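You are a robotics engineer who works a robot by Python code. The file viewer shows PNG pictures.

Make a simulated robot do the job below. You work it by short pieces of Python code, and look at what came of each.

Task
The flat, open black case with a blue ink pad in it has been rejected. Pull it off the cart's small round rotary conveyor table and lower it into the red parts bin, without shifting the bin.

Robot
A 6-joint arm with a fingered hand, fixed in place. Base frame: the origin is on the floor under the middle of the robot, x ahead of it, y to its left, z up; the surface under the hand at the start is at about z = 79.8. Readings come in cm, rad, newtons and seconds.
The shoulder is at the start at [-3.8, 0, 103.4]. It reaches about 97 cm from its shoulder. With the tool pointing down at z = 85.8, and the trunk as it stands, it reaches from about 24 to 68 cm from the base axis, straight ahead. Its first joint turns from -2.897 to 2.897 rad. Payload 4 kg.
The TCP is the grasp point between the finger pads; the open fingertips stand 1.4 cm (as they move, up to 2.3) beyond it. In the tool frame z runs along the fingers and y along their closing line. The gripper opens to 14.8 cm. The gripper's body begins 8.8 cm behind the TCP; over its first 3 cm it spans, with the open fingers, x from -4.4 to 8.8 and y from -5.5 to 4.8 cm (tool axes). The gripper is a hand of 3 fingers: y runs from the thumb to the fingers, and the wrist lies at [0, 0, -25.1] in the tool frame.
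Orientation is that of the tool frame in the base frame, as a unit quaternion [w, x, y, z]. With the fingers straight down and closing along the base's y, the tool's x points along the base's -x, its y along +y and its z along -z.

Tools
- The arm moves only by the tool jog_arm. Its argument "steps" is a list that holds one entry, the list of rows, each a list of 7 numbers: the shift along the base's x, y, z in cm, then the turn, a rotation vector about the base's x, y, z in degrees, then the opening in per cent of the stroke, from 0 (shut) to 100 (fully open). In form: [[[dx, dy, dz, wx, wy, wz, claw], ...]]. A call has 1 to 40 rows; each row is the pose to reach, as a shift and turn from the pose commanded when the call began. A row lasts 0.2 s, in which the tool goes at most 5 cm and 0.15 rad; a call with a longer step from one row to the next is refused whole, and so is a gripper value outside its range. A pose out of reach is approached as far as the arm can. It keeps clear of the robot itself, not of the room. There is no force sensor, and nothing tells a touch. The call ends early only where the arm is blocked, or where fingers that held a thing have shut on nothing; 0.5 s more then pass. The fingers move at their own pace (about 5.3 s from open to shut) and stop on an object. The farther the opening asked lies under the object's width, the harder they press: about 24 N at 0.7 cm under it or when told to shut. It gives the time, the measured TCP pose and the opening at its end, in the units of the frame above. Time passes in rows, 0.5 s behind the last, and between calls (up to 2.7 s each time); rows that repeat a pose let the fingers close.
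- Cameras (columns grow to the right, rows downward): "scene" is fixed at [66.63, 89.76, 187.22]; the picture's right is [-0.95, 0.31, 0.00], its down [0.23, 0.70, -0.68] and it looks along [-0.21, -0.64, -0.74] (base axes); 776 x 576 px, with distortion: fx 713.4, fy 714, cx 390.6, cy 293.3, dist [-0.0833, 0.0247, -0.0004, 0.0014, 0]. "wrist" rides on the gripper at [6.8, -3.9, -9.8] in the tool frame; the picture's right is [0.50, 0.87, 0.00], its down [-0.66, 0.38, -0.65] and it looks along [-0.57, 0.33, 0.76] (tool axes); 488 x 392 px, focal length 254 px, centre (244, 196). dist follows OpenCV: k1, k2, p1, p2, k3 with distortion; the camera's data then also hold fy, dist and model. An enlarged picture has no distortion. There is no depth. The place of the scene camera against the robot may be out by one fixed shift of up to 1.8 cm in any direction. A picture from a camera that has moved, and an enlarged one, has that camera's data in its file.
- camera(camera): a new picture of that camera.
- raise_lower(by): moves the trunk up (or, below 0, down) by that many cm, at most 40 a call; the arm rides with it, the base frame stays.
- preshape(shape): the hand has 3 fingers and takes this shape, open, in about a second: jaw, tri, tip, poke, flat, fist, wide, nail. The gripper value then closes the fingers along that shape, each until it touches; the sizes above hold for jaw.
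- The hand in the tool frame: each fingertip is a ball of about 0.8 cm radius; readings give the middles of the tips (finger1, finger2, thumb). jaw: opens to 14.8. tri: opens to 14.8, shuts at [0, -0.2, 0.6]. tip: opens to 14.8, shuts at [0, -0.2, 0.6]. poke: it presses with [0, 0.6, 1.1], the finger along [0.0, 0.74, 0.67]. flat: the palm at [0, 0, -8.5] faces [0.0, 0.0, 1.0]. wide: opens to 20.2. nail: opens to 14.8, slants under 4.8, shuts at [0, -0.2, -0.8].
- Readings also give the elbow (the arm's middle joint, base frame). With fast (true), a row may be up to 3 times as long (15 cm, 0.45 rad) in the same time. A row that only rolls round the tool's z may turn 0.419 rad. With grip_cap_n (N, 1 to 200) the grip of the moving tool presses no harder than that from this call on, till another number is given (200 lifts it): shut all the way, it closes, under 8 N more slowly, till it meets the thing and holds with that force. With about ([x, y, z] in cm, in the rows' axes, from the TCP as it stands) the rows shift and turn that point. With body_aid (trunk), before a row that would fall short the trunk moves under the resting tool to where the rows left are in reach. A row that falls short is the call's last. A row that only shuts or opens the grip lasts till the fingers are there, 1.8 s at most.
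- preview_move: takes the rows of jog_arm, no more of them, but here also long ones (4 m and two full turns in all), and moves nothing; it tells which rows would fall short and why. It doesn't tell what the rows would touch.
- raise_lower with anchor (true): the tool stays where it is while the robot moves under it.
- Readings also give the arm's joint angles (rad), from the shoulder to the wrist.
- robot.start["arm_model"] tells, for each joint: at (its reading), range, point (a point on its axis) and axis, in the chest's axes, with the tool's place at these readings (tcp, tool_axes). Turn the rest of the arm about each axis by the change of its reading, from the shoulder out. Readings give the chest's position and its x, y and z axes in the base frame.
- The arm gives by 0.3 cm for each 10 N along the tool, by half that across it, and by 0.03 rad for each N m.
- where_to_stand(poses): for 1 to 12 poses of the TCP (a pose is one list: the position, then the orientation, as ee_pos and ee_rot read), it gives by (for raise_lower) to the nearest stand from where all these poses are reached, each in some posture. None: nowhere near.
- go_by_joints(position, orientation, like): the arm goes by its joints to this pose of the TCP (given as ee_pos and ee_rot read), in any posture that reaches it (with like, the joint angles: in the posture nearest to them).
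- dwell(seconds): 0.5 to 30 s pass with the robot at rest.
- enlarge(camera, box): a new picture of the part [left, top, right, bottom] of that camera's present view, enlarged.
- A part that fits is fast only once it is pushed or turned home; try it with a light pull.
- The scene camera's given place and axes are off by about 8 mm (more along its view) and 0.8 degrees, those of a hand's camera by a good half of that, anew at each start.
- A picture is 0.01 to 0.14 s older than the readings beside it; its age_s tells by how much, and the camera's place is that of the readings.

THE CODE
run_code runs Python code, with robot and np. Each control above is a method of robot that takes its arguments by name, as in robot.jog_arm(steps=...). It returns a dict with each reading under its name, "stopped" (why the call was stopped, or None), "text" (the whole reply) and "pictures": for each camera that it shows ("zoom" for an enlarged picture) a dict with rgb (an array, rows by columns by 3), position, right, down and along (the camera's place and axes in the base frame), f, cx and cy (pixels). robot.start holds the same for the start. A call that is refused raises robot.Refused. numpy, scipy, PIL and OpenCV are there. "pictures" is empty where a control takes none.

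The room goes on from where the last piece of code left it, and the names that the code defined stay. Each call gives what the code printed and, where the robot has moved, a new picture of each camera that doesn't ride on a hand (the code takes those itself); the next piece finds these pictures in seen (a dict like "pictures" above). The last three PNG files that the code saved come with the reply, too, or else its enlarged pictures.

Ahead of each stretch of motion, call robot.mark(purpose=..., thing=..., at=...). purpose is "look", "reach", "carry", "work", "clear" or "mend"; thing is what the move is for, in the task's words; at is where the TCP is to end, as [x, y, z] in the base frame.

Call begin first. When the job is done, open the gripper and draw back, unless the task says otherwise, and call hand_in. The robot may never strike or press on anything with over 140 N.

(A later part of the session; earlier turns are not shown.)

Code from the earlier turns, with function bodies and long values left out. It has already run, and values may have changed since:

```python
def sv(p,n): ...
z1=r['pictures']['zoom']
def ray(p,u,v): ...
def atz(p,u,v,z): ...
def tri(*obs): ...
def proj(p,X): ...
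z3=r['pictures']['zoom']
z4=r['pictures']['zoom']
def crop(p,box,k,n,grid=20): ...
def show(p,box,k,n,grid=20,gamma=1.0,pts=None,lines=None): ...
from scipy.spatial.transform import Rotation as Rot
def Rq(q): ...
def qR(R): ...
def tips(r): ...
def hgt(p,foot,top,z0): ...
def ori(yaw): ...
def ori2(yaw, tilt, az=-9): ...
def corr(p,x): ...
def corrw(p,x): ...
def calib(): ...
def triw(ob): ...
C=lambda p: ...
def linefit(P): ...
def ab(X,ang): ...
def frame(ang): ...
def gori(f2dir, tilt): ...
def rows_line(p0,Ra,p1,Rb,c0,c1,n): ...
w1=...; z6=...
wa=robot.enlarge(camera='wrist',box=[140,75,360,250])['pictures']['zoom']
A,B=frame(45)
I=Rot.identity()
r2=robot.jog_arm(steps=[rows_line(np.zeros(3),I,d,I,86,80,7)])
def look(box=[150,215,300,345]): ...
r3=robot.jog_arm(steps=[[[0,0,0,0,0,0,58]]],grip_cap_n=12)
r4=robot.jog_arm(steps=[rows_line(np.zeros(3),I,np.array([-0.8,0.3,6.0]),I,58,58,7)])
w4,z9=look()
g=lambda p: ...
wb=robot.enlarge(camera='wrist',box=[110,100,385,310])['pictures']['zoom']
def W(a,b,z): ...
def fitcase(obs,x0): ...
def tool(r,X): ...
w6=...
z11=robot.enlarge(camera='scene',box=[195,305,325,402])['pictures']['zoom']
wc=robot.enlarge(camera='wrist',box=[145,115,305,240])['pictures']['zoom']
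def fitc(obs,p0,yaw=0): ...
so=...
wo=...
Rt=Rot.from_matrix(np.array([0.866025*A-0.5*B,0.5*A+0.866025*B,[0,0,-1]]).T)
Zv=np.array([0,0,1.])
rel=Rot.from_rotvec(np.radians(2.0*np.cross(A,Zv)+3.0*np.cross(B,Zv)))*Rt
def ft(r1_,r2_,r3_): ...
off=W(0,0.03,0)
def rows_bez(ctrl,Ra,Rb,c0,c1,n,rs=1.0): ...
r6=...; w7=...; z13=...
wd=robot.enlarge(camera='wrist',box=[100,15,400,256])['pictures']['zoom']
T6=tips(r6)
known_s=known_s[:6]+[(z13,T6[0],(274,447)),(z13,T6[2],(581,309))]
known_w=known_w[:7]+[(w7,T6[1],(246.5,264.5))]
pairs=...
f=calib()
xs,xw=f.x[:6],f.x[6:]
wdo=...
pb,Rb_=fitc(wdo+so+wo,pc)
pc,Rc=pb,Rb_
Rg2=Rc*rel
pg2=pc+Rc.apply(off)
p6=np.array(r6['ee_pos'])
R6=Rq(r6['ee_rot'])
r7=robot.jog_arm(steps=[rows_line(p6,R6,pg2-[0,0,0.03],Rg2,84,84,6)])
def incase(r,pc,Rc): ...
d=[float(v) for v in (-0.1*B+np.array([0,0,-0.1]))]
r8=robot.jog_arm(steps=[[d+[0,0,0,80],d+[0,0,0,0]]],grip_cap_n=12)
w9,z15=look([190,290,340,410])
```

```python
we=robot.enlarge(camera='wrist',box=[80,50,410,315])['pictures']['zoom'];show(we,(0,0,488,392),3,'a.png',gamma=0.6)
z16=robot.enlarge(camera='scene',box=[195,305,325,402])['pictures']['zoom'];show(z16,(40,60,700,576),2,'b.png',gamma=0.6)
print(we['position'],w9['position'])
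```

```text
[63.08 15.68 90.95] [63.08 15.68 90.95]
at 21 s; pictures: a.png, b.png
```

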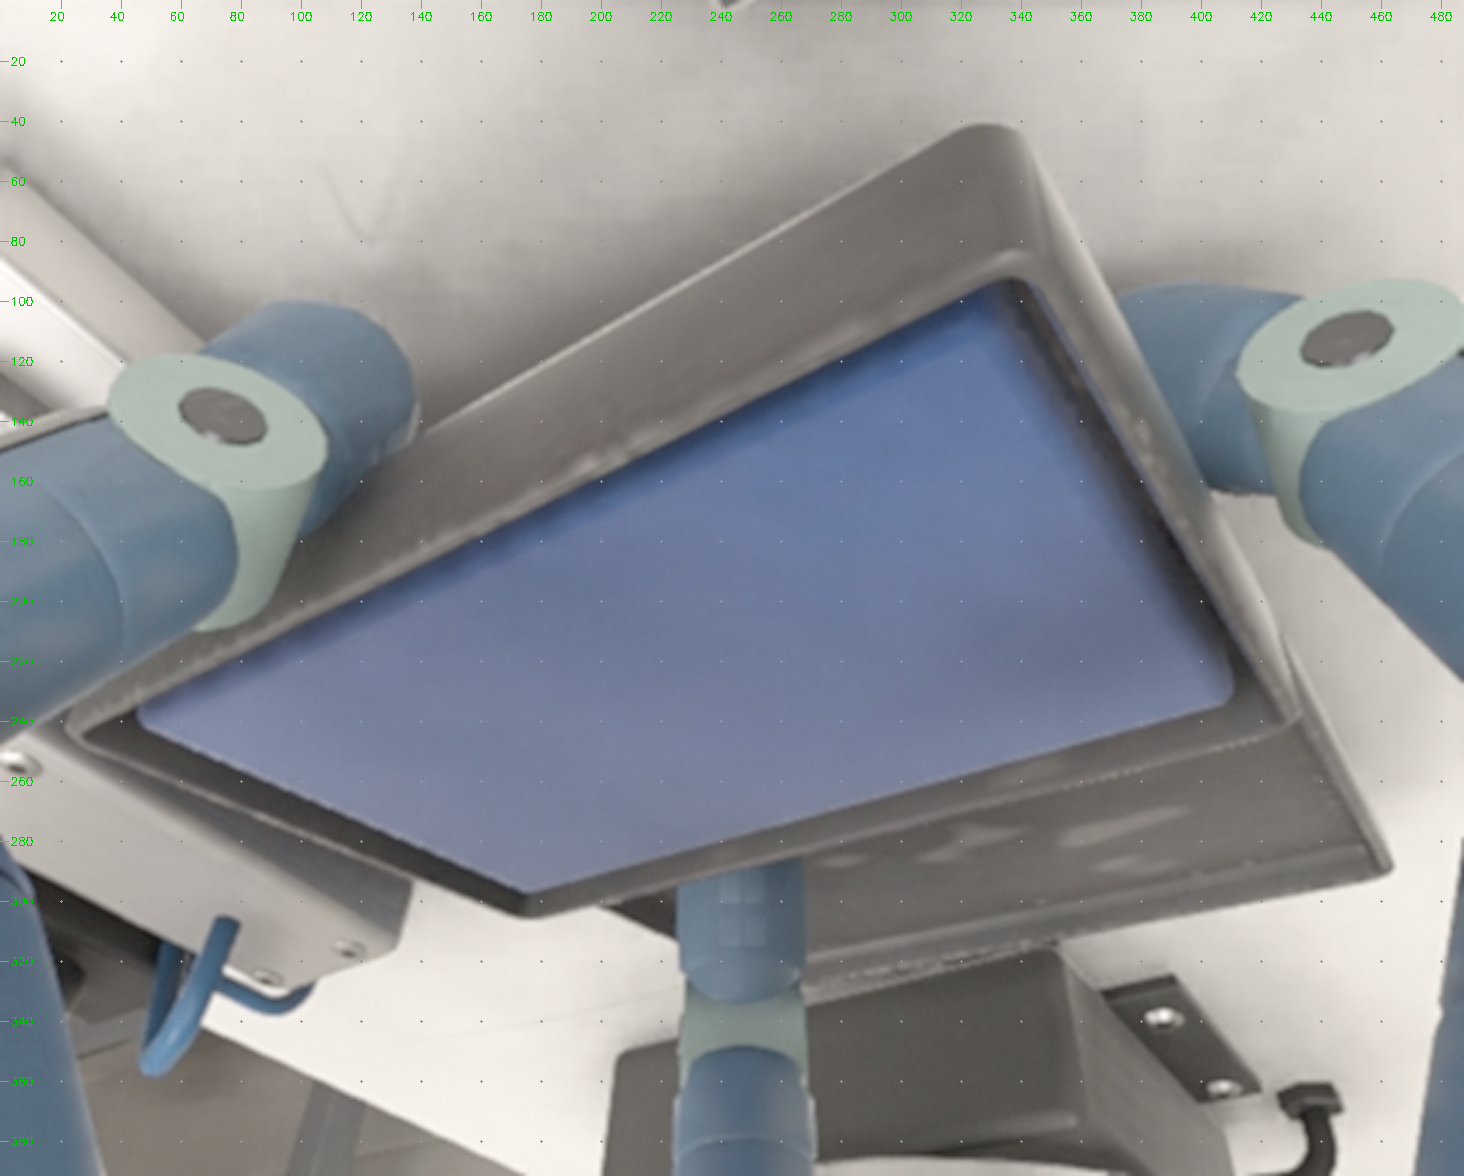

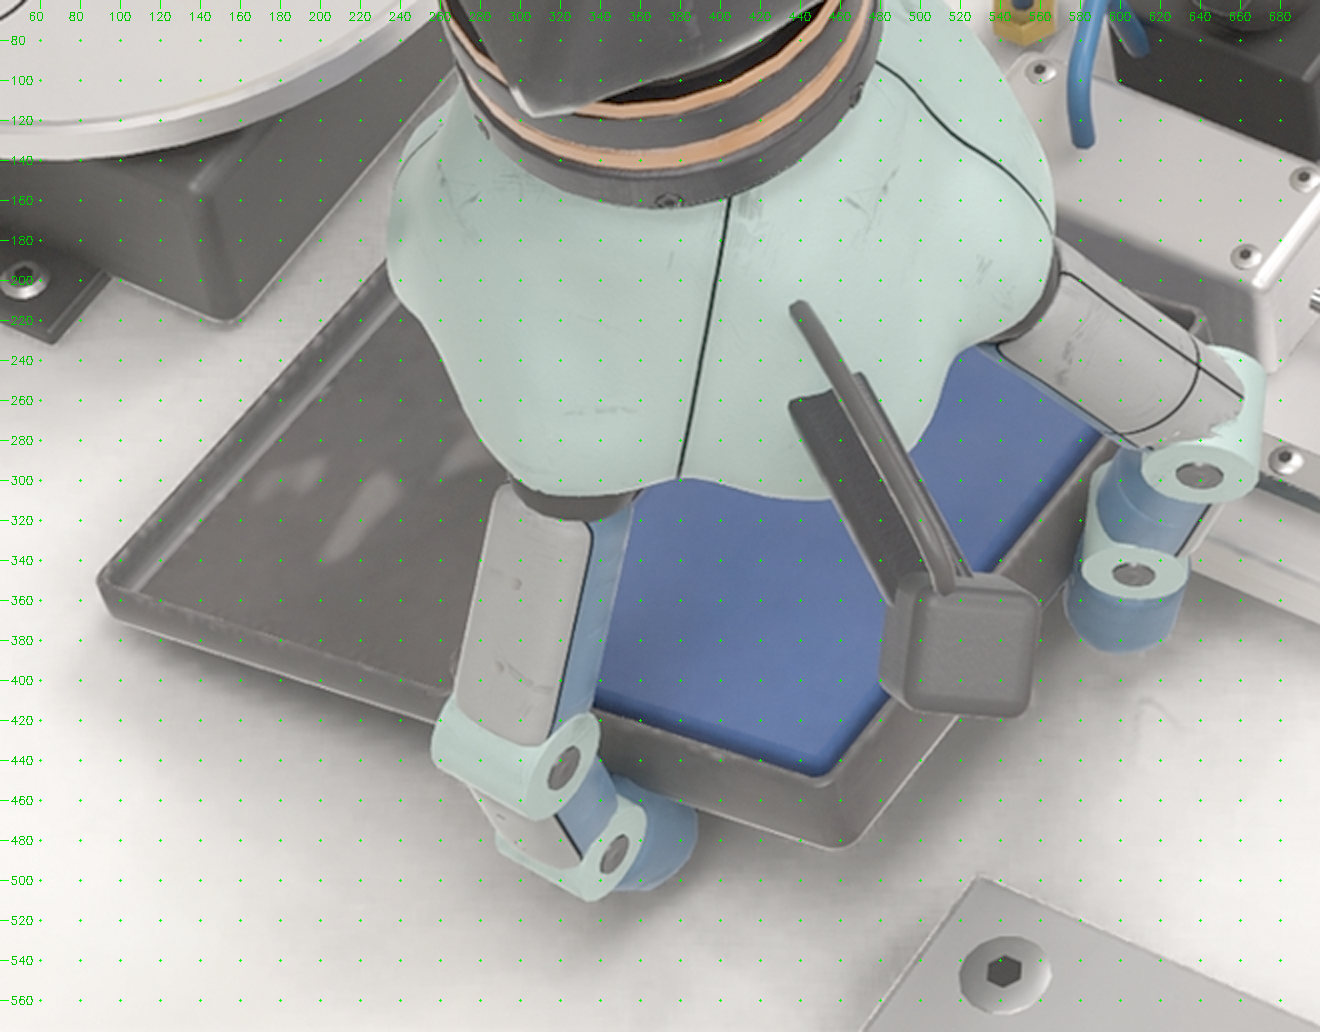

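```python
o=[(we,'pad_h+',(410,233)),(we,'pad_h-',(176,297)),(we,'pad_o-',(45,239)),(we,'rim_o-',(21,242)),(we,'rim_o+',(338,85)),(we,'rim_h+',(432,240)),(we,'rim_h-',(174,306)),(we,'lid+',(464,289)),(we,'s1',(280,287)),(we,'bot_o+',(332,41)),(z16,'rim_o+',(450,452)),(z16,'bot_o+',(460,484)),(z16,'lid+',(88,351)),(z16,'rim_o-',(640,215))]
p8,R8=fitc(o,pc)
print(incase(r8,p8,R8))
for u,v in((5.5,-3.6),(5.5,10.85),(-5.5,-3.6),(-5.5,10.85),(-5.5,2.5),(-5.5,3.5)):
    Y=p8+R8.apply(W(u,v,0));print(u,v,ab(Y,45),Y[2])
print('tool axis in case',ab(R8.inv().apply(Rq(r8['ee_rot']).apply([0,0,-1])),45))
```

```text
fit [49.39 40.32] 81.94140039829476 rot A,B,z 9.69 3.6 0.51 res [ 1.1  0.5 -1.3  0.6 -1.7  1.9  3.   2.2  1.5  2.2 -2.5  0.4 -0.  -0.
 -0.6  2.9  0.6  0.3 -1.2 -0.2  1.1  0.9  1.6  1.6  1.   2.6  0.3  5.2]
[(array([5.29, 0.72]), -0.9), (array([-2.09,  4.55]), 1.3), (array([-1.36, -3.88]), -0.75)]
5.5 -3.6 [54.83 36.75] 82.89423462592396
5.5 10.85 [55.03 51.  ] 80.46734199971426
-5.5 -3.6 [43.85 36.79] 82.19781370760049
-5.5 10.85 [44.06 51.03] 79.7709210813908
-5.5 2.5 [43.94 42.8 ] 81.17331232214173
-5.5 3.5 [43.95 43.79] 81.00536127534521
tool axis in case [ 0.17 -0.22]
at 21 s; pictures: none, as the robot has not moved
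```

```python
d=0.9*A+np.array([0,0,0.3])
robot.mark(purpose='mend',thing='black case with the blue ink pad',at=[float(v) for v in np.array(r8['ee_pos'])+0.9*A])
rows=[[0,0,.15,0,0,0,57],[0,0,.3,0,0,0,61]]+[[float(v) for v in 0.9*A*s+[0,0,.3]]+[0,0,0,c] for s,c in((.15,65),(.45,69),(.8,73),(1,77))]
r9=robot.jog_arm(steps=[rows]);print(r9['text'])
wf=robot.enlarge(camera='wrist',box=[70,35,410,308])['pictures']['zoom'];show(wf,(0,0,488,392),3,'a.png',gamma=0.6)
z17=robot.enlarge(camera='scene',box=[195,305,325,402])['pictures']['zoom'];show(z17,(40,60,700,576),2,'b.png',gamma=0.6)
```

```text
time_s: 22.8
ee_pos: [64.8, 7.26, 82.08]
ee_rot: [0.031, 0.813, 0.58, -0.046]
width: 11.34
shape: jaw
fingertips: [[5.55, 3.18, 0.6], [-5.73, 3.28, 0.54], [-0.02, -6.46, 0.6]]
joint angles: [-0.143, 1.148, 0.0, 0.826, -0.129, 1.105, 0.534]
elbow: [34.34, 5.14, 121.03]
joints allow a turn about the tool's z of: [2.443, -3.491]
trunk travel left (down, up): [-28.4, 3.3]
chest position: [-5.03, 0.03, 113.91]
chest axes: [[0.9926, 0.0, -0.1217], [0.0, 1.0, 0.0], [0.1217, 0.0, 0.9926]]
at 23 s; pictures: scene, a.png, b.png
```

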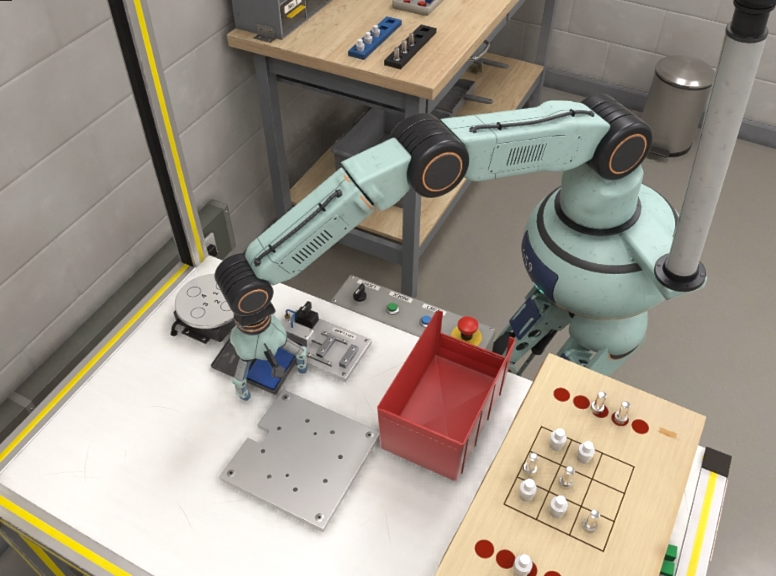

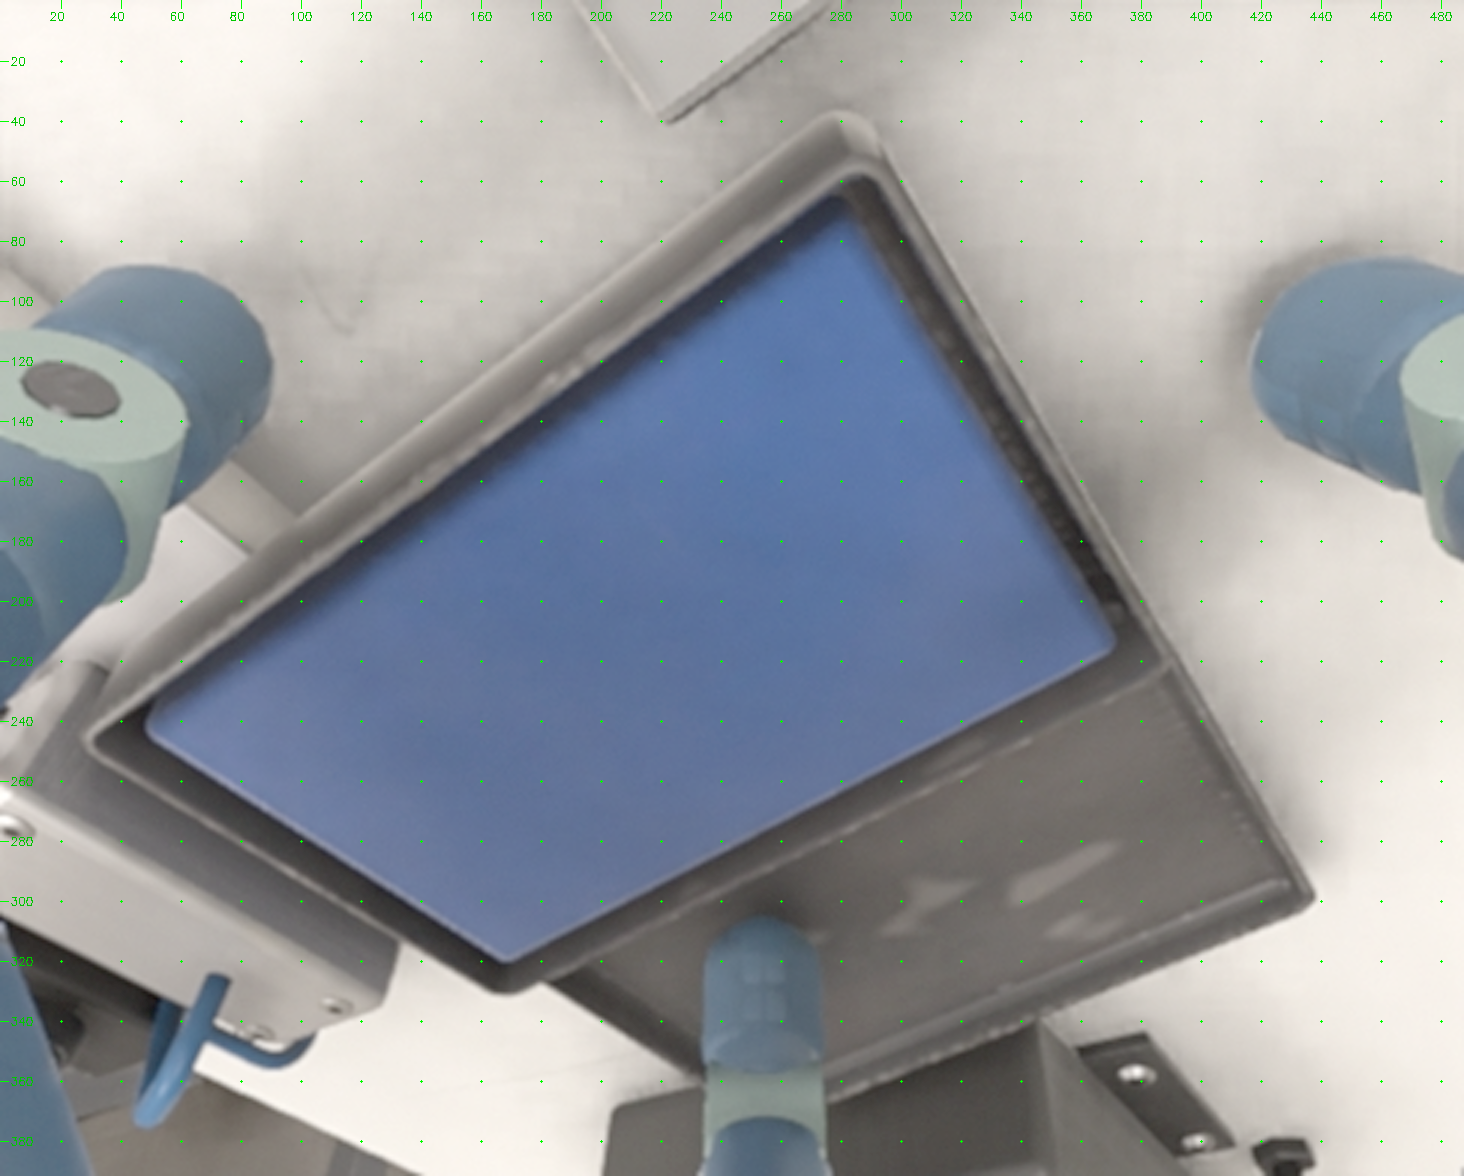

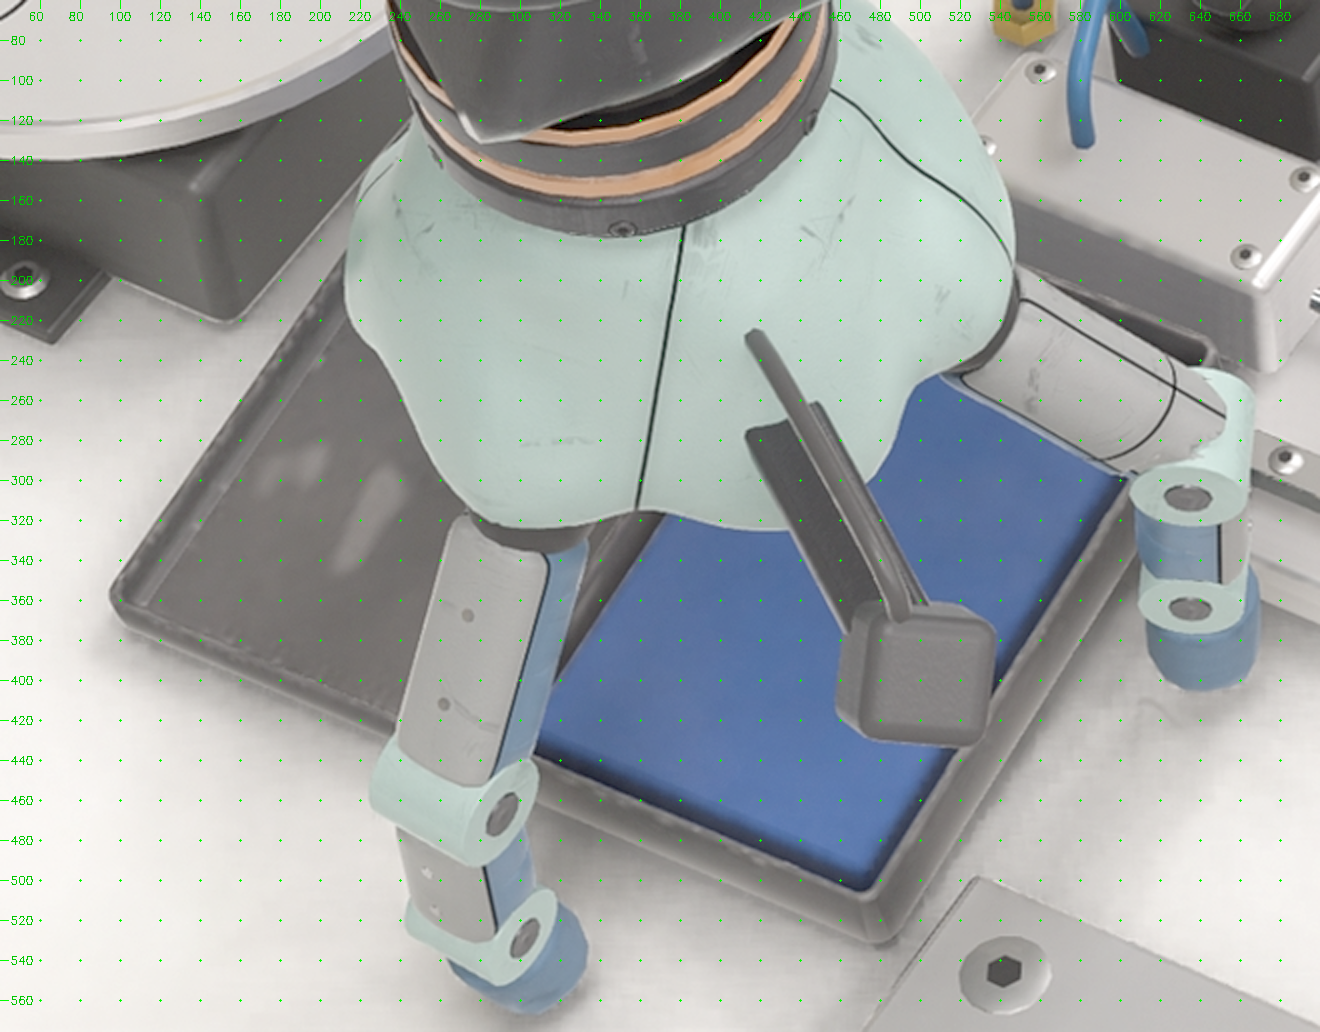

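```python
o=[(wf,'pad_h+',(371,214)),(wf,'pad_h-',(169,321)),(wf,'pad_o-',(48,242)),(wf,'rim_o-',(27,247)),(wf,'rim_o+',(288,53)),(wf,'rim_h+',(390,221)),(wf,'rim_h-',(166,331)),(wf,'lid+',(438,299)),(wf,'bot_o+',(281,36)),(z17,'rim_o+',(473,508)),(z17,'bot_o+',(480,532)),(z17,'lid+',(94,358)),(z17,'rim_o-',(646,231))]
p9,R9=fitc(o,pc)
print(incase(r9,p9,R9),tips(r9))
for u,v in((5.5,-3.6),(5.5,10.85),(-5.5,-3.6),(-5.5,10.85)):
    Y=p9+R9.apply(W(u,v,0));print(u,v,ab(Y,45),Y[2])
scr=atz(C(z4),131,322,81.08);print('screw',ab(scr,45),ab(R9.inv().apply(scr-p9),45),R9.inv().apply(scr-p9)[2])
for b_ in(36.5,44.3): 
    q=R9.inv().apply(W(45.9,b_,80.9)-p9);print('plate edge',ab(q,45),q[2])
print('tool axis in case',ab(R9.inv().apply(Rq(r9['ee_rot']).apply([0,0,-1])),45))
# refit the first hold with the new calibration
o=[(wb,'pad_h-',(97,262)),(wb,'pad_h+',(381,257)),(wb,'rim_h-',(89,275)),(wb,'rim_h+',(394,270)),(wb,'s1',(194,293)),(wb,'lid+',(352,343)),(wb,'lid-',(126,349)),(z9,'pad_h+',(283,316)),(z9,'rim_h+',(268,319)),(z9,'bot_o+',(408,396)),(z9,'lid+',(135,273))]
p4,R4=fitc(o,W(41,54,90));print(incase(r4,p4,R4))
o=[(wa,'pad_h-',(92,238)),(z1,'pad_h-',(459,156)),(wa,'pad_h+',(384,235)),(z1,'pad_h+',(301,328)),(wa,'pad_o-',(54,61)),(z1,'pad_o-',(592,209)),(wa,'rim_o+',(443,47)),(z1,'rim_o+',(440,395)),(wa,'rim_o-',(33,51)),(z1,'rim_o-',(607,200)),(wa,'rim_h-',(81,251)),(z1,'rim_h-',(456,141)),(wa,'rim_h+',(395,249)),(z1,'rim_h+',(284,329)),(wa,'bot_o+',(427,26)),(z1,'bot_o+',(445,420)),(wa,'lid+',(361,360)),(z1,'lid+',(129,275))]
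p1,R1=fitc(o,W(41,54,85));print(incase(r2,p1,R1),incase(r3,p1,R1))
```

```text
fit [48.94 40.45] 80.57927527355841 rot A,B,z 0.21 -8.23 1.06 res [ 1.7  1.5 -1.1  0.2 -0.9  2.5  1.9 -0.3  0.7  0.6 -0.9 -0.8  1.2  0.8
  0.2  2.1  0.7  2.   0.4  1.1  2.4 -0.8  2.9  1.8  0.6  3.6]
[(array([8.16, 0.85]), 1.47), (array([-2.04,  5.67]), 1.34), (array([-0.92, -5.55]), 0.77)] [[69.58 11.38 80.86]
 [66.03  0.75 82.17]
 [58.66  9.28 81.5 ]]
5.5 -3.6 [54.32 36.75] 79.81025807251372
5.5 10.85 [54.58 51.2 ] 79.73762761264153
-5.5 -3.6 [43.44 36.96] 81.38448204630411
-5.5 10.85 [43.7 51.4] 81.31185158643194
screw [45.15 43.2 ] [-3.88  2.68] -0.04162959046320826
plate edge [-2.98 -4.01] -0.12788898926672995
plate edge [-3.13  3.79] -0.10939022475980943
tool axis in case [-0.04 -0.05]
fit [41.48 53.82] 90.34867226770078 rot A,B,z 0.79 -1.11 -0.5 res [ 1.   0.8  1.1  1.5 -1.1 -1.  -2.  -0.8  1.7  1.  -0.6  1.4 -0.8 -0.3
 -0.5  2.1  0.  -0.7  0.6 -0.3  1.   1.3]
[(array([ 3.76, -4.26]), 0.95), (array([-0.05,  4.12]), 1.36), (array([-4.48, -4.21]), 0.77)]
fit [41.95 54.4 ] 84.59790121290744 rot A,B,z -0.47 -0.33 0.29 res [ 0.2 -0.  -0.5 -1.2 -0.8 -0.1 -1.1  0.7 -1.9  0.7  0.6 -0.9  0.1 -0.9
 -0.2 -0.8  0.1 -0.6 -1.   1.8  0.7 -0.6 -0.8  0.4 -1.1 -1.8 -0.7  0.1
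  2.   0.   0.9 -0.2 -1.4  1.6 -0.6  0.2]
[(array([ 5.91, -4.6 ]), 0.79), (array([0.06, 5.38]), 1.15), (array([-5.81, -4.81]), 0.74)] [(array([ 4.5 , -4.23]), 0.78), (array([0.  , 4.44]), 1.22), (array([-4.78, -4.14]), 0.69)]
at 23 s; pictures: none, as the robot has not moved
```

```python
al=24
rel=Rot.from_rotvec(np.radians(0.9*np.cross(A,Zv)+3.0*np.cross(B,Zv)))*Rot.from_euler('z',30-al,degrees=True)*Rt
off=W(1.2,-0.25,0);off[2]=1.2-rel.apply(ft(5.1,5.1,5.1))[1,2]
for q in(ft(5.7,5.7,5.7),ft(5.1,5.1,5.1),ft(4.87,4.87,4.87)):
    L_=off+rel.apply(q);print([(ab(t,45),round(t[2],2)) for t in L_]);print('  world',[(ab(t,45),round(t[2],2)) for t in p9+R9.apply(L_)])
Rg3=R9*rel;pg3=p9+R9.apply(off)
zmin=(pg3+Rg3.apply(ft(5.7,5.7,5.7)))[0,2];print(zmin)
if zmin<80.62: pg3[2]+=80.62-zmin
rows=rows_line(np.array(r9['ee_pos']),Rq(r9['ee_rot']),pg3,Rg3,77,66,5);print(rows[-1])
robot.mark(purpose='mend',thing='black case with the blue ink pad',at=[float(v) for v in pg3])
r10=robot.jog_arm(steps=[rows]);print(r10['text'],pg3,(Rq(r10['ee_rot'])*Rg3.inv()).as_rotvec(degrees=True));print(incase(r10,p9,R9))
w10,z18=look([190,290,340,410])
```

```text
[(array([ 6.88, -0.82]), np.float64(1.05)), (array([-1.11,  4.98]), np.float64(1.22)), (array([-2.14, -4.82]), np.float64(0.69))]
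  world [(array([55.89, 39.51]), np.float64(80.63)), (array([48.11, 45.46]), np.float64(81.93)), (array([46.84, 35.67]), np.float64(81.6))]
[(array([ 6.28, -0.75]), np.float64(1.04)), (array([-0.87,  4.43]), np.float64(1.2)), (array([-1.79, -4.34]), np.float64(0.73))]
  world [(array([55.3 , 39.58]), np.float64(80.71)), (array([48.34, 44.9 ]), np.float64(81.87)), (array([47.2 , 36.15]), np.float64(81.57))]
[(array([ 6.05, -0.73]), np.float64(1.04)), (array([-0.77,  4.23]), np.float64(1.19)), (array([-1.65, -4.15]), np.float64(0.74))]
  world [(array([55.07, 39.61]), np.float64(80.74)), (array([48.43, 44.69]), np.float64(81.85)), (array([47.34, 36.33]), np.float64(81.57))]
80.63488910780927
[-0.7799201205481268, -0.06748068819426045, -0.09971995608998441, -0.6751561546696238, 2.175469671919775, 11.158842677613865, 66.0]
time_s: 24.3
ee_pos: [64.1, 7.15, 82.06]
ee_rot: [0.032, 0.752, 0.656, -0.063]
width: 8.36
shape: jaw
fingertips: [[4.12, 2.25, 0.61], [-4.12, 2.34, 0.48], [-0.01, -5.13, 0.57]]
joint angles: [-0.154, 1.138, 0.0, 0.855, -0.157, 1.107, 0.363]
elbow: [34.28, 5.46, 121.58]
joints allow a turn about the tool's z of: [2.618, -3.316]
trunk travel left (down, up): [-28.4, 3.3]
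chest position: [-5.03, 0.03, 113.92]
chest axes: [[0.9926, 0.0, -0.1216], [0.0, 1.0, 0.0], [0.1216, 0.0, 0.9926]] [64.02  7.19 81.98] [-0.36 -0.1  -0.06]
[(array([ 5.88, -0.72]), 1.08), (array([-0.75,  4.17]), 1.42), (array([-1.79, -4.27]), 0.82)]
at 24 s; pictures: scene, a.png, b.png
```

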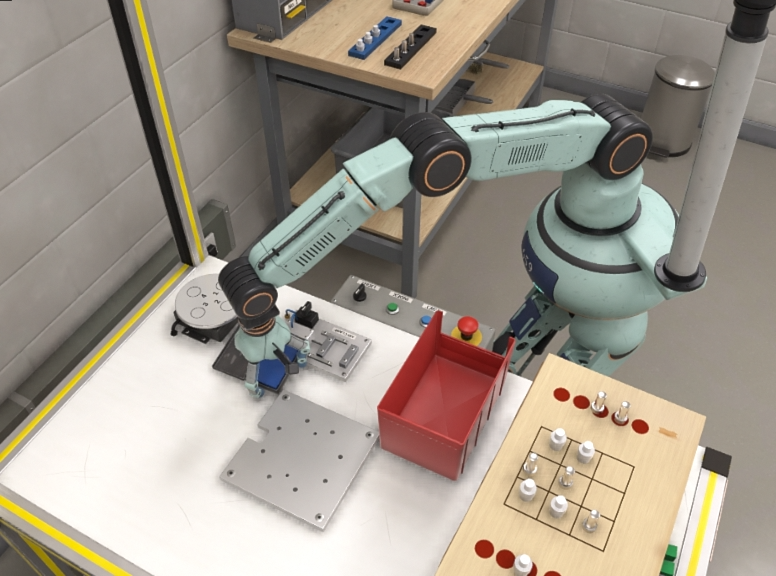

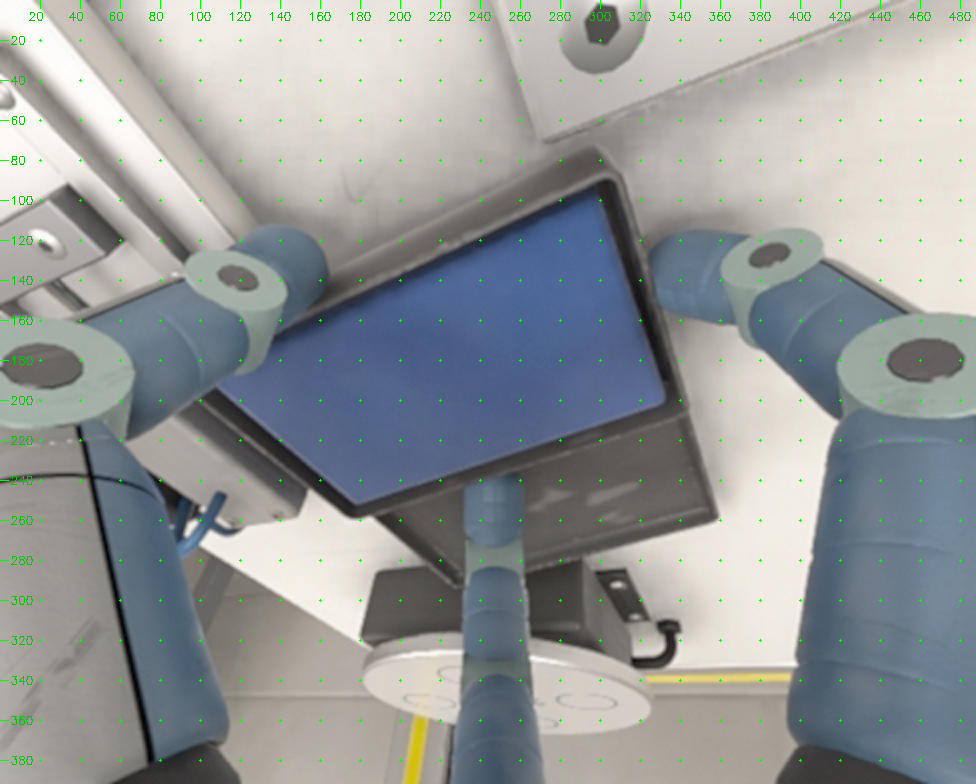

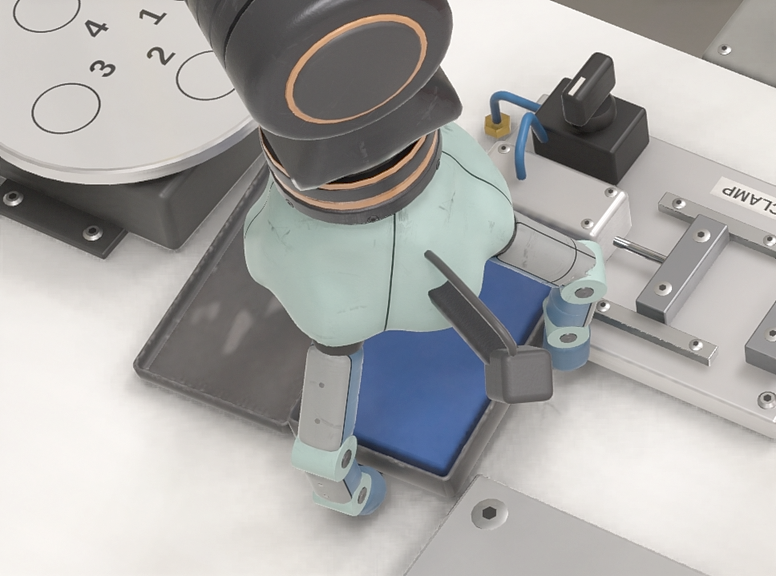

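```python
o=[(w10,'pad_h+',(332,201)),(w10,'pad_h-',(178,252)),(w10,'rim_o+',(306,86)),(w10,'rim_h+',(344,206)),(w10,'rim_h-',(176,259)),(w10,'lid+',(359,259)),(w10,'bot_o+',(298,72)),(w10,'s1',(247,252)),(z18,'rim_o+',(446,479)),(z18,'bot_o+',(452,500)),(z18,'lid+',(133,365))]
o=[x for x in o if x[1]!='s1']
p10,R10=fitc(o,pc)
print(incase(r10,p10,R10),np.hypot(*np.array(r10['fingertips'])[:,:2].T))
for u,v in((5.5,-3.6),(5.5,10.85),(-5.5,-3.6),(-5.5,10.85)):
    Y=p10+R10.apply(W(u,v,0));print(u,v,ab(Y,45),Y[2])
def outline(p_,R): return [[p_+R.apply(W(u,v,1.42)) for u,v in((5.5,-3.58),(5.5,3.58),(-5.5,3.58),(-5.5,-3.58),(5.5,-3.58))],[p_+R.apply(W(u,v,.72)) for u,v in((5.5,3.7),(5.5,10.85),(-5.5,10.85),(-5.5,3.7))]]
wg=robot.enlarge(camera='wrist',box=[90,55,390,296])['pictures']['zoom'];show(C(wg),(0,0,488,392),3,'a.png',gamma=0.6,lines=outline(p10,R10),pts=list(tips(r10)))
```

```text
fit [48.84 40.27] 80.65507504461198 rot A,B,z 0.1 -7.4 2.83 res [ 0.5  0.2 -1.7 -0.4 -1.1 -0.6 -1.3 -0.1 -1.6 -0.2  0.1  2.2  0.1 -0.2
 -1.6  1.1 -0.8 -1.7 -0.7  2.5]
[(array([ 6.02, -0.35]), 0.94), (array([-0.75,  4.34]), 1.35), (array([-1.55, -4.13]), 0.81)] [4.69 4.74 5.13]
5.5 -3.6 [54.11 36.4 ] 79.96446008062703
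5.5 10.85 [54.82 50.84] 79.89396193462065
-5.5 -3.6 [43.22 36.95] 81.38081711248937
-5.5 10.85 [43.93 51.38] 81.31031896648298
at 24 s; pictures: a.png
```

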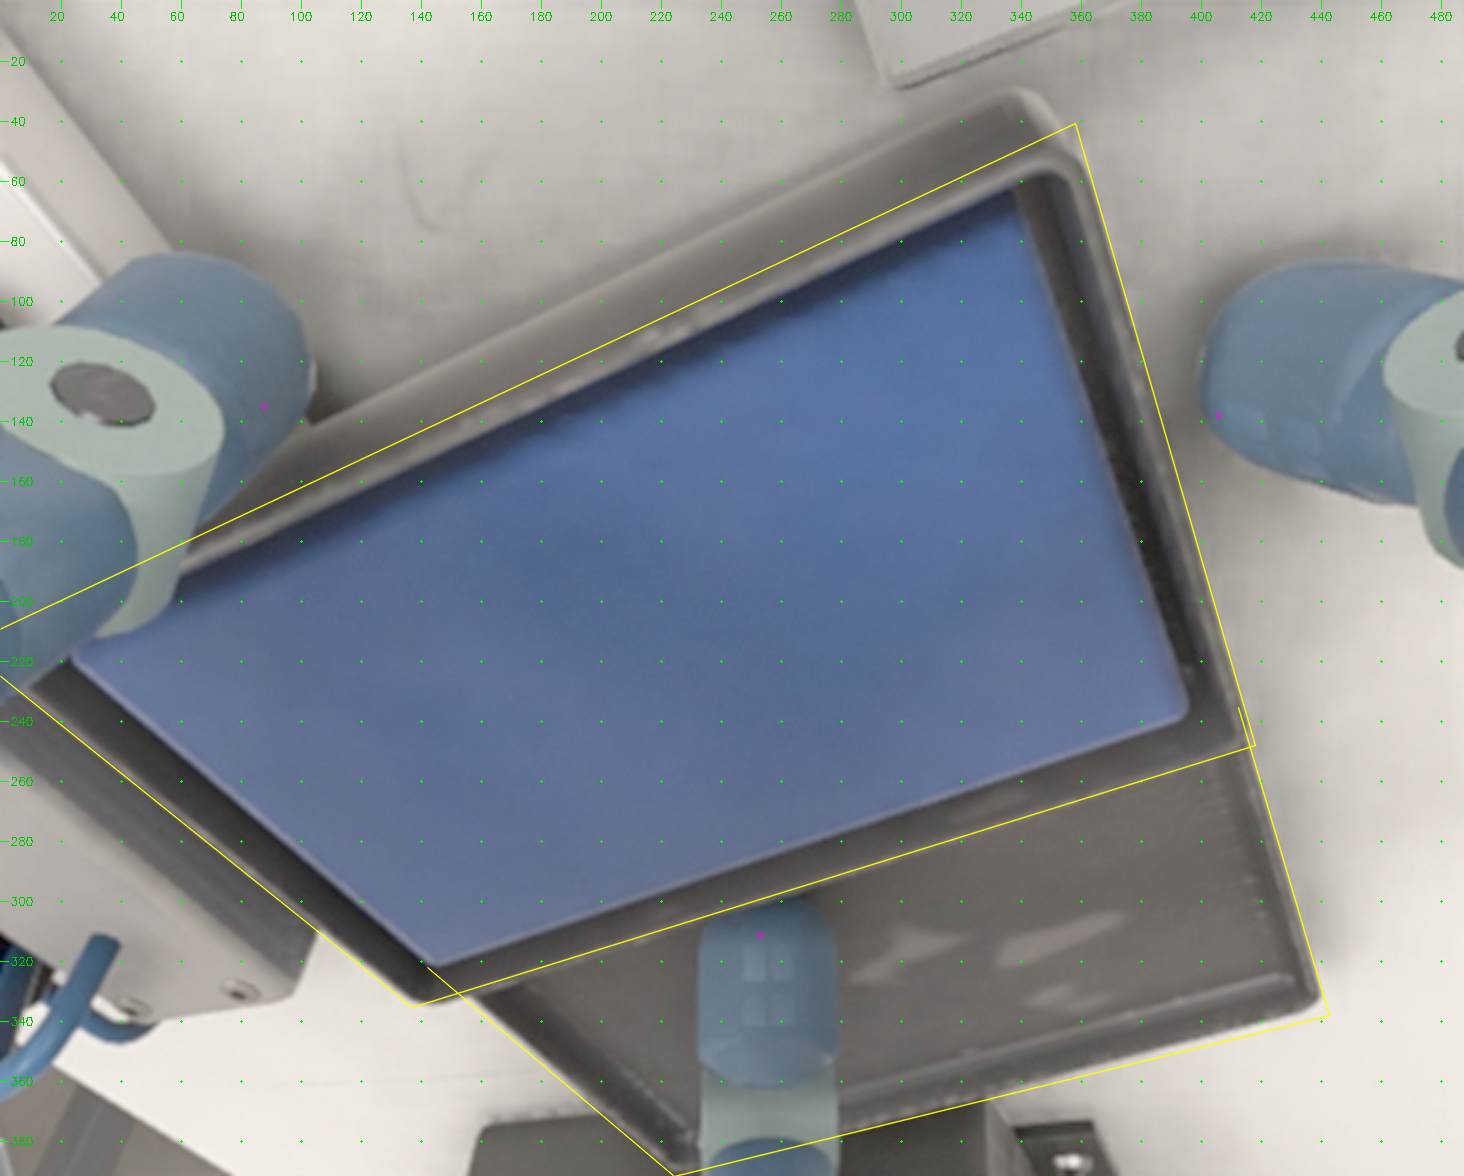

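```python
r11=robot.jog_arm(steps=[[[0,0,0,0,0,0,0]]],grip_cap_n=10);print(r11['text'],(Rq(r11['ee_rot'])*Rg3.inv()).as_rotvec(degrees=True));print(incase(r11,p10,R10))
w11,z19=look([190,290,340,410])
wh=robot.enlarge(camera='wrist',box=[90,55,390,296])['pictures']['zoom'];show(C(wh),(0,0,488,392),3,'a.png',gamma=0.6,pts=list(tips(r11)))
```

```text
time_s: 26.4
ee_pos: [64.0, 7.23, 82.1]
ee_rot: [0.033, 0.752, 0.655, -0.063]
width: 8.04
shape: jaw
fingertips: [[3.81, 2.19, 0.67], [-4.02, 2.34, 0.49], [-0.01, -5.13, 0.57]]
joint angles: [-0.154, 1.138, 0.0, 0.853, -0.159, 1.108, 0.367]
elbow: [34.07, 5.69, 121.48]
joints allow a turn about the tool's z of: [2.618, -3.316]
trunk travel left (down, up): [-28.4, 3.3]
chest position: [-5.04, 0.05, 113.91]
chest axes: [[0.9926, 0.0, -0.1215], [0.0, 1.0, -0.0002], [0.1215, 0.0002, 0.9926]] [-0.45 -0.18 -0.14]
[(array([ 5.71, -0.34]), 0.93), (array([-0.69,  4.15]), 1.38), (array([-1.55, -4.27]), 0.84)]
at 26 s; pictures: scene, b.png, a.png
```

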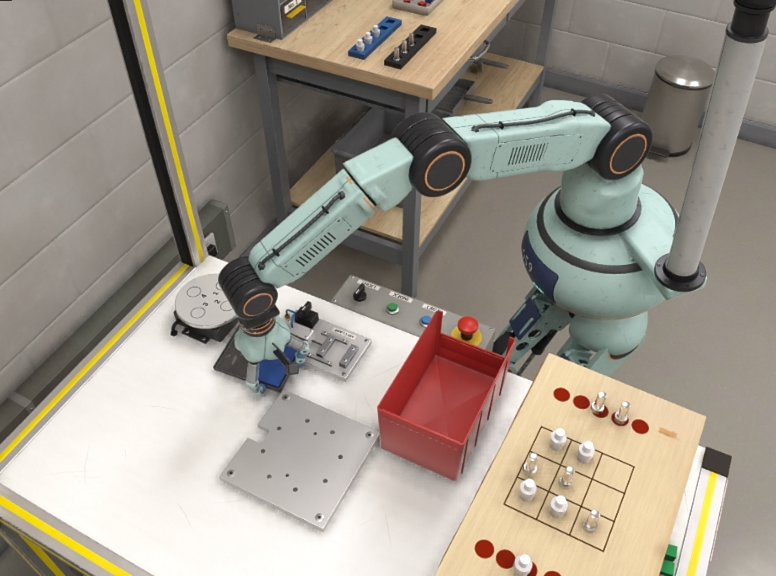

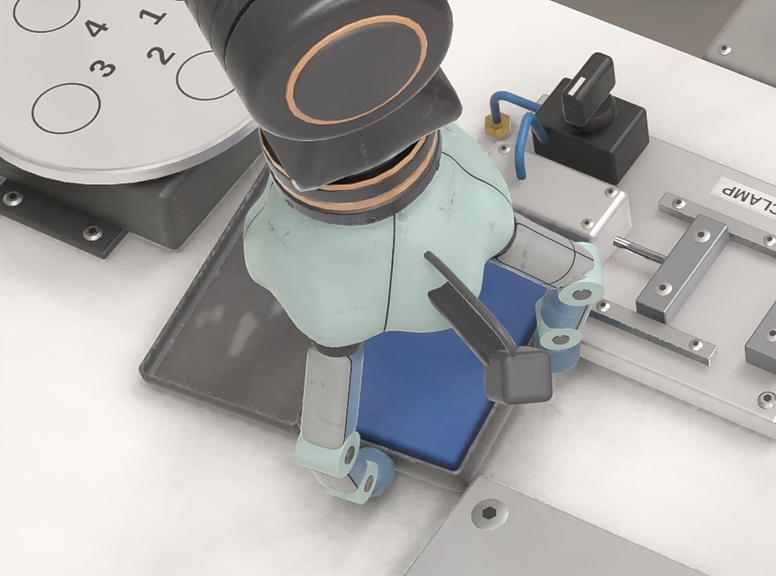

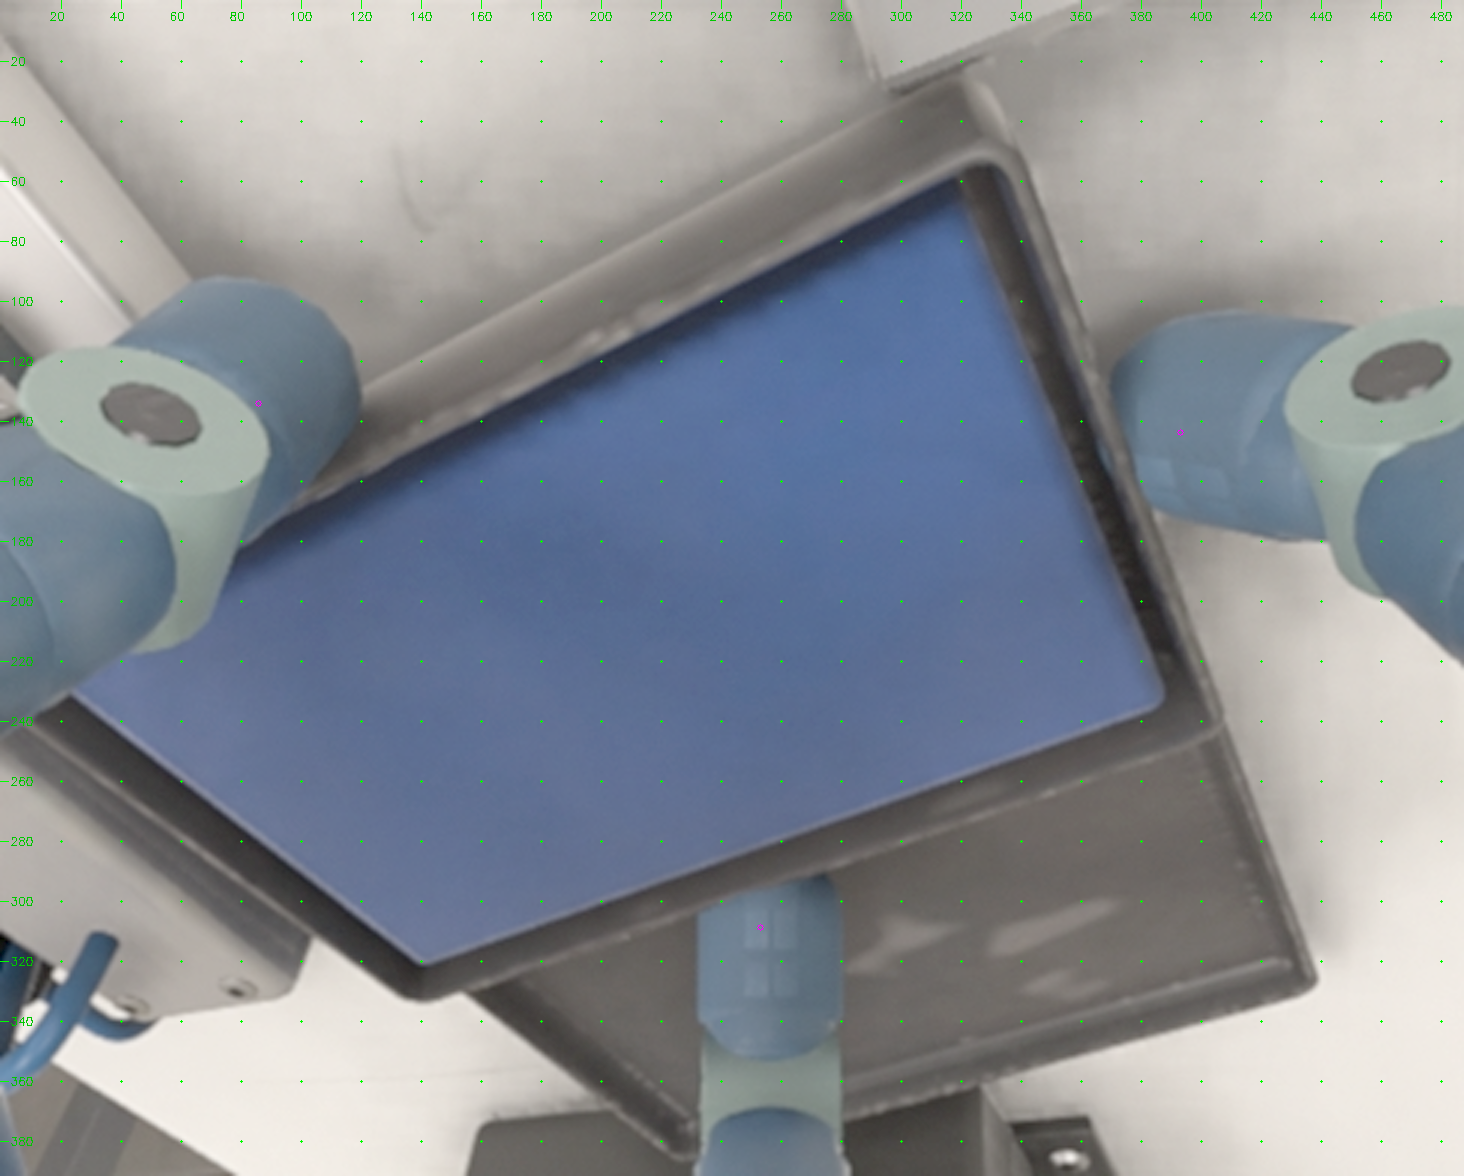

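```python
o11=[(wh,'pad_h+',(387,232)),(wh,'pad_h-',(141,321)),(wh,'rim_o+',(333,48)),(wh,'rim_h+',(407,241)),(wh,'rim_h-',(138,333)),(wh,'lid+',(439,327)),(wh,'bot_o+',(322,22)),(z19,'rim_o+',(458,475)),(z19,'lid+',(138,370))]
p11,R11=fitc(o11,pc);print(incase(r11,p11,R11))
for u,v in((5.5,-3.6),(5.5,10.85),(-5.5,-3.6),(-5.5,10.85)):
    Y=p11+R11.apply(W(u,v,0));print(u,v,ab(Y,45),Y[2])
robot.mark(purpose='carry',thing='black case with the blue ink pad',at=[35.0,23.5,81.9])
r12=robot.jog_arm(steps=[rows_line(np.zeros(3),I,W(0.6,0.15,3.0),I,0,0,6)]);print(r12['text'])
wi=robot.enlarge(camera='wrist',box=[90,55,390,296])['pictures']['zoom'];show(C(wi),(0,0,488,392),3,'a.png',gamma=0.6,pts=list(tips(r12)))
z20=robot.enlarge(camera='scene',box=[190,290,340,410])['pictures']['zoom'];show(z20,(100,100,660,520),2,'b.png',gamma=0.6)
```

```text
fit [48.62 40.08] 80.68986063950622 rot A,B,z 0.75 -7.62 4.43 res [ 1.7  1.2 -1.3 -0.1 -1.1 -1.4 -1.3 -0.4 -0.8 -0.5 -0.2  2.4  0.2  2.3
 -1.9  1.   1.4  3.9]
[(array([5.93, 0.02]), 0.94), (array([-0.6 ,  4.32]), 1.42), (array([-1.22, -4.11]), 0.79)]
5.5 -3.6 [53.78 36.07] 80.03011107526133
5.5 10.85 [54.88 50.47] 79.76663544217367
-5.5 -3.6 [42.91 36.92] 81.48089218009929
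-5.5 10.85 [44.01 51.33] 81.21741654701162
time_s: 27.9
ee_pos: [64.57, 7.44, 84.96]
ee_rot: [0.029, 0.752, 0.655, -0.063]
width: 7.87
shape: jaw
fingertips: [[3.54, 2.11, 0.51], [-4.14, 2.21, 0.46], [-0.01, -5.13, 0.57]]
joint angles: [-0.155, 1.112, 0.0, 0.819, -0.148, 1.169, 0.356]
elbow: [33.88, 5.63, 122.15]
joints allow a turn about the tool's z of: [2.618, -3.316]
trunk travel left (down, up): [-28.4, 3.3]
chest position: [-5.02, 0.03, 113.91]
chest axes: [[0.9926, 0.0, -0.1218], [0.0, 1.0, 0.0], [0.1218, 0.0, 0.9926]]
at 28 s; pictures: scene, a.png, b.png
```

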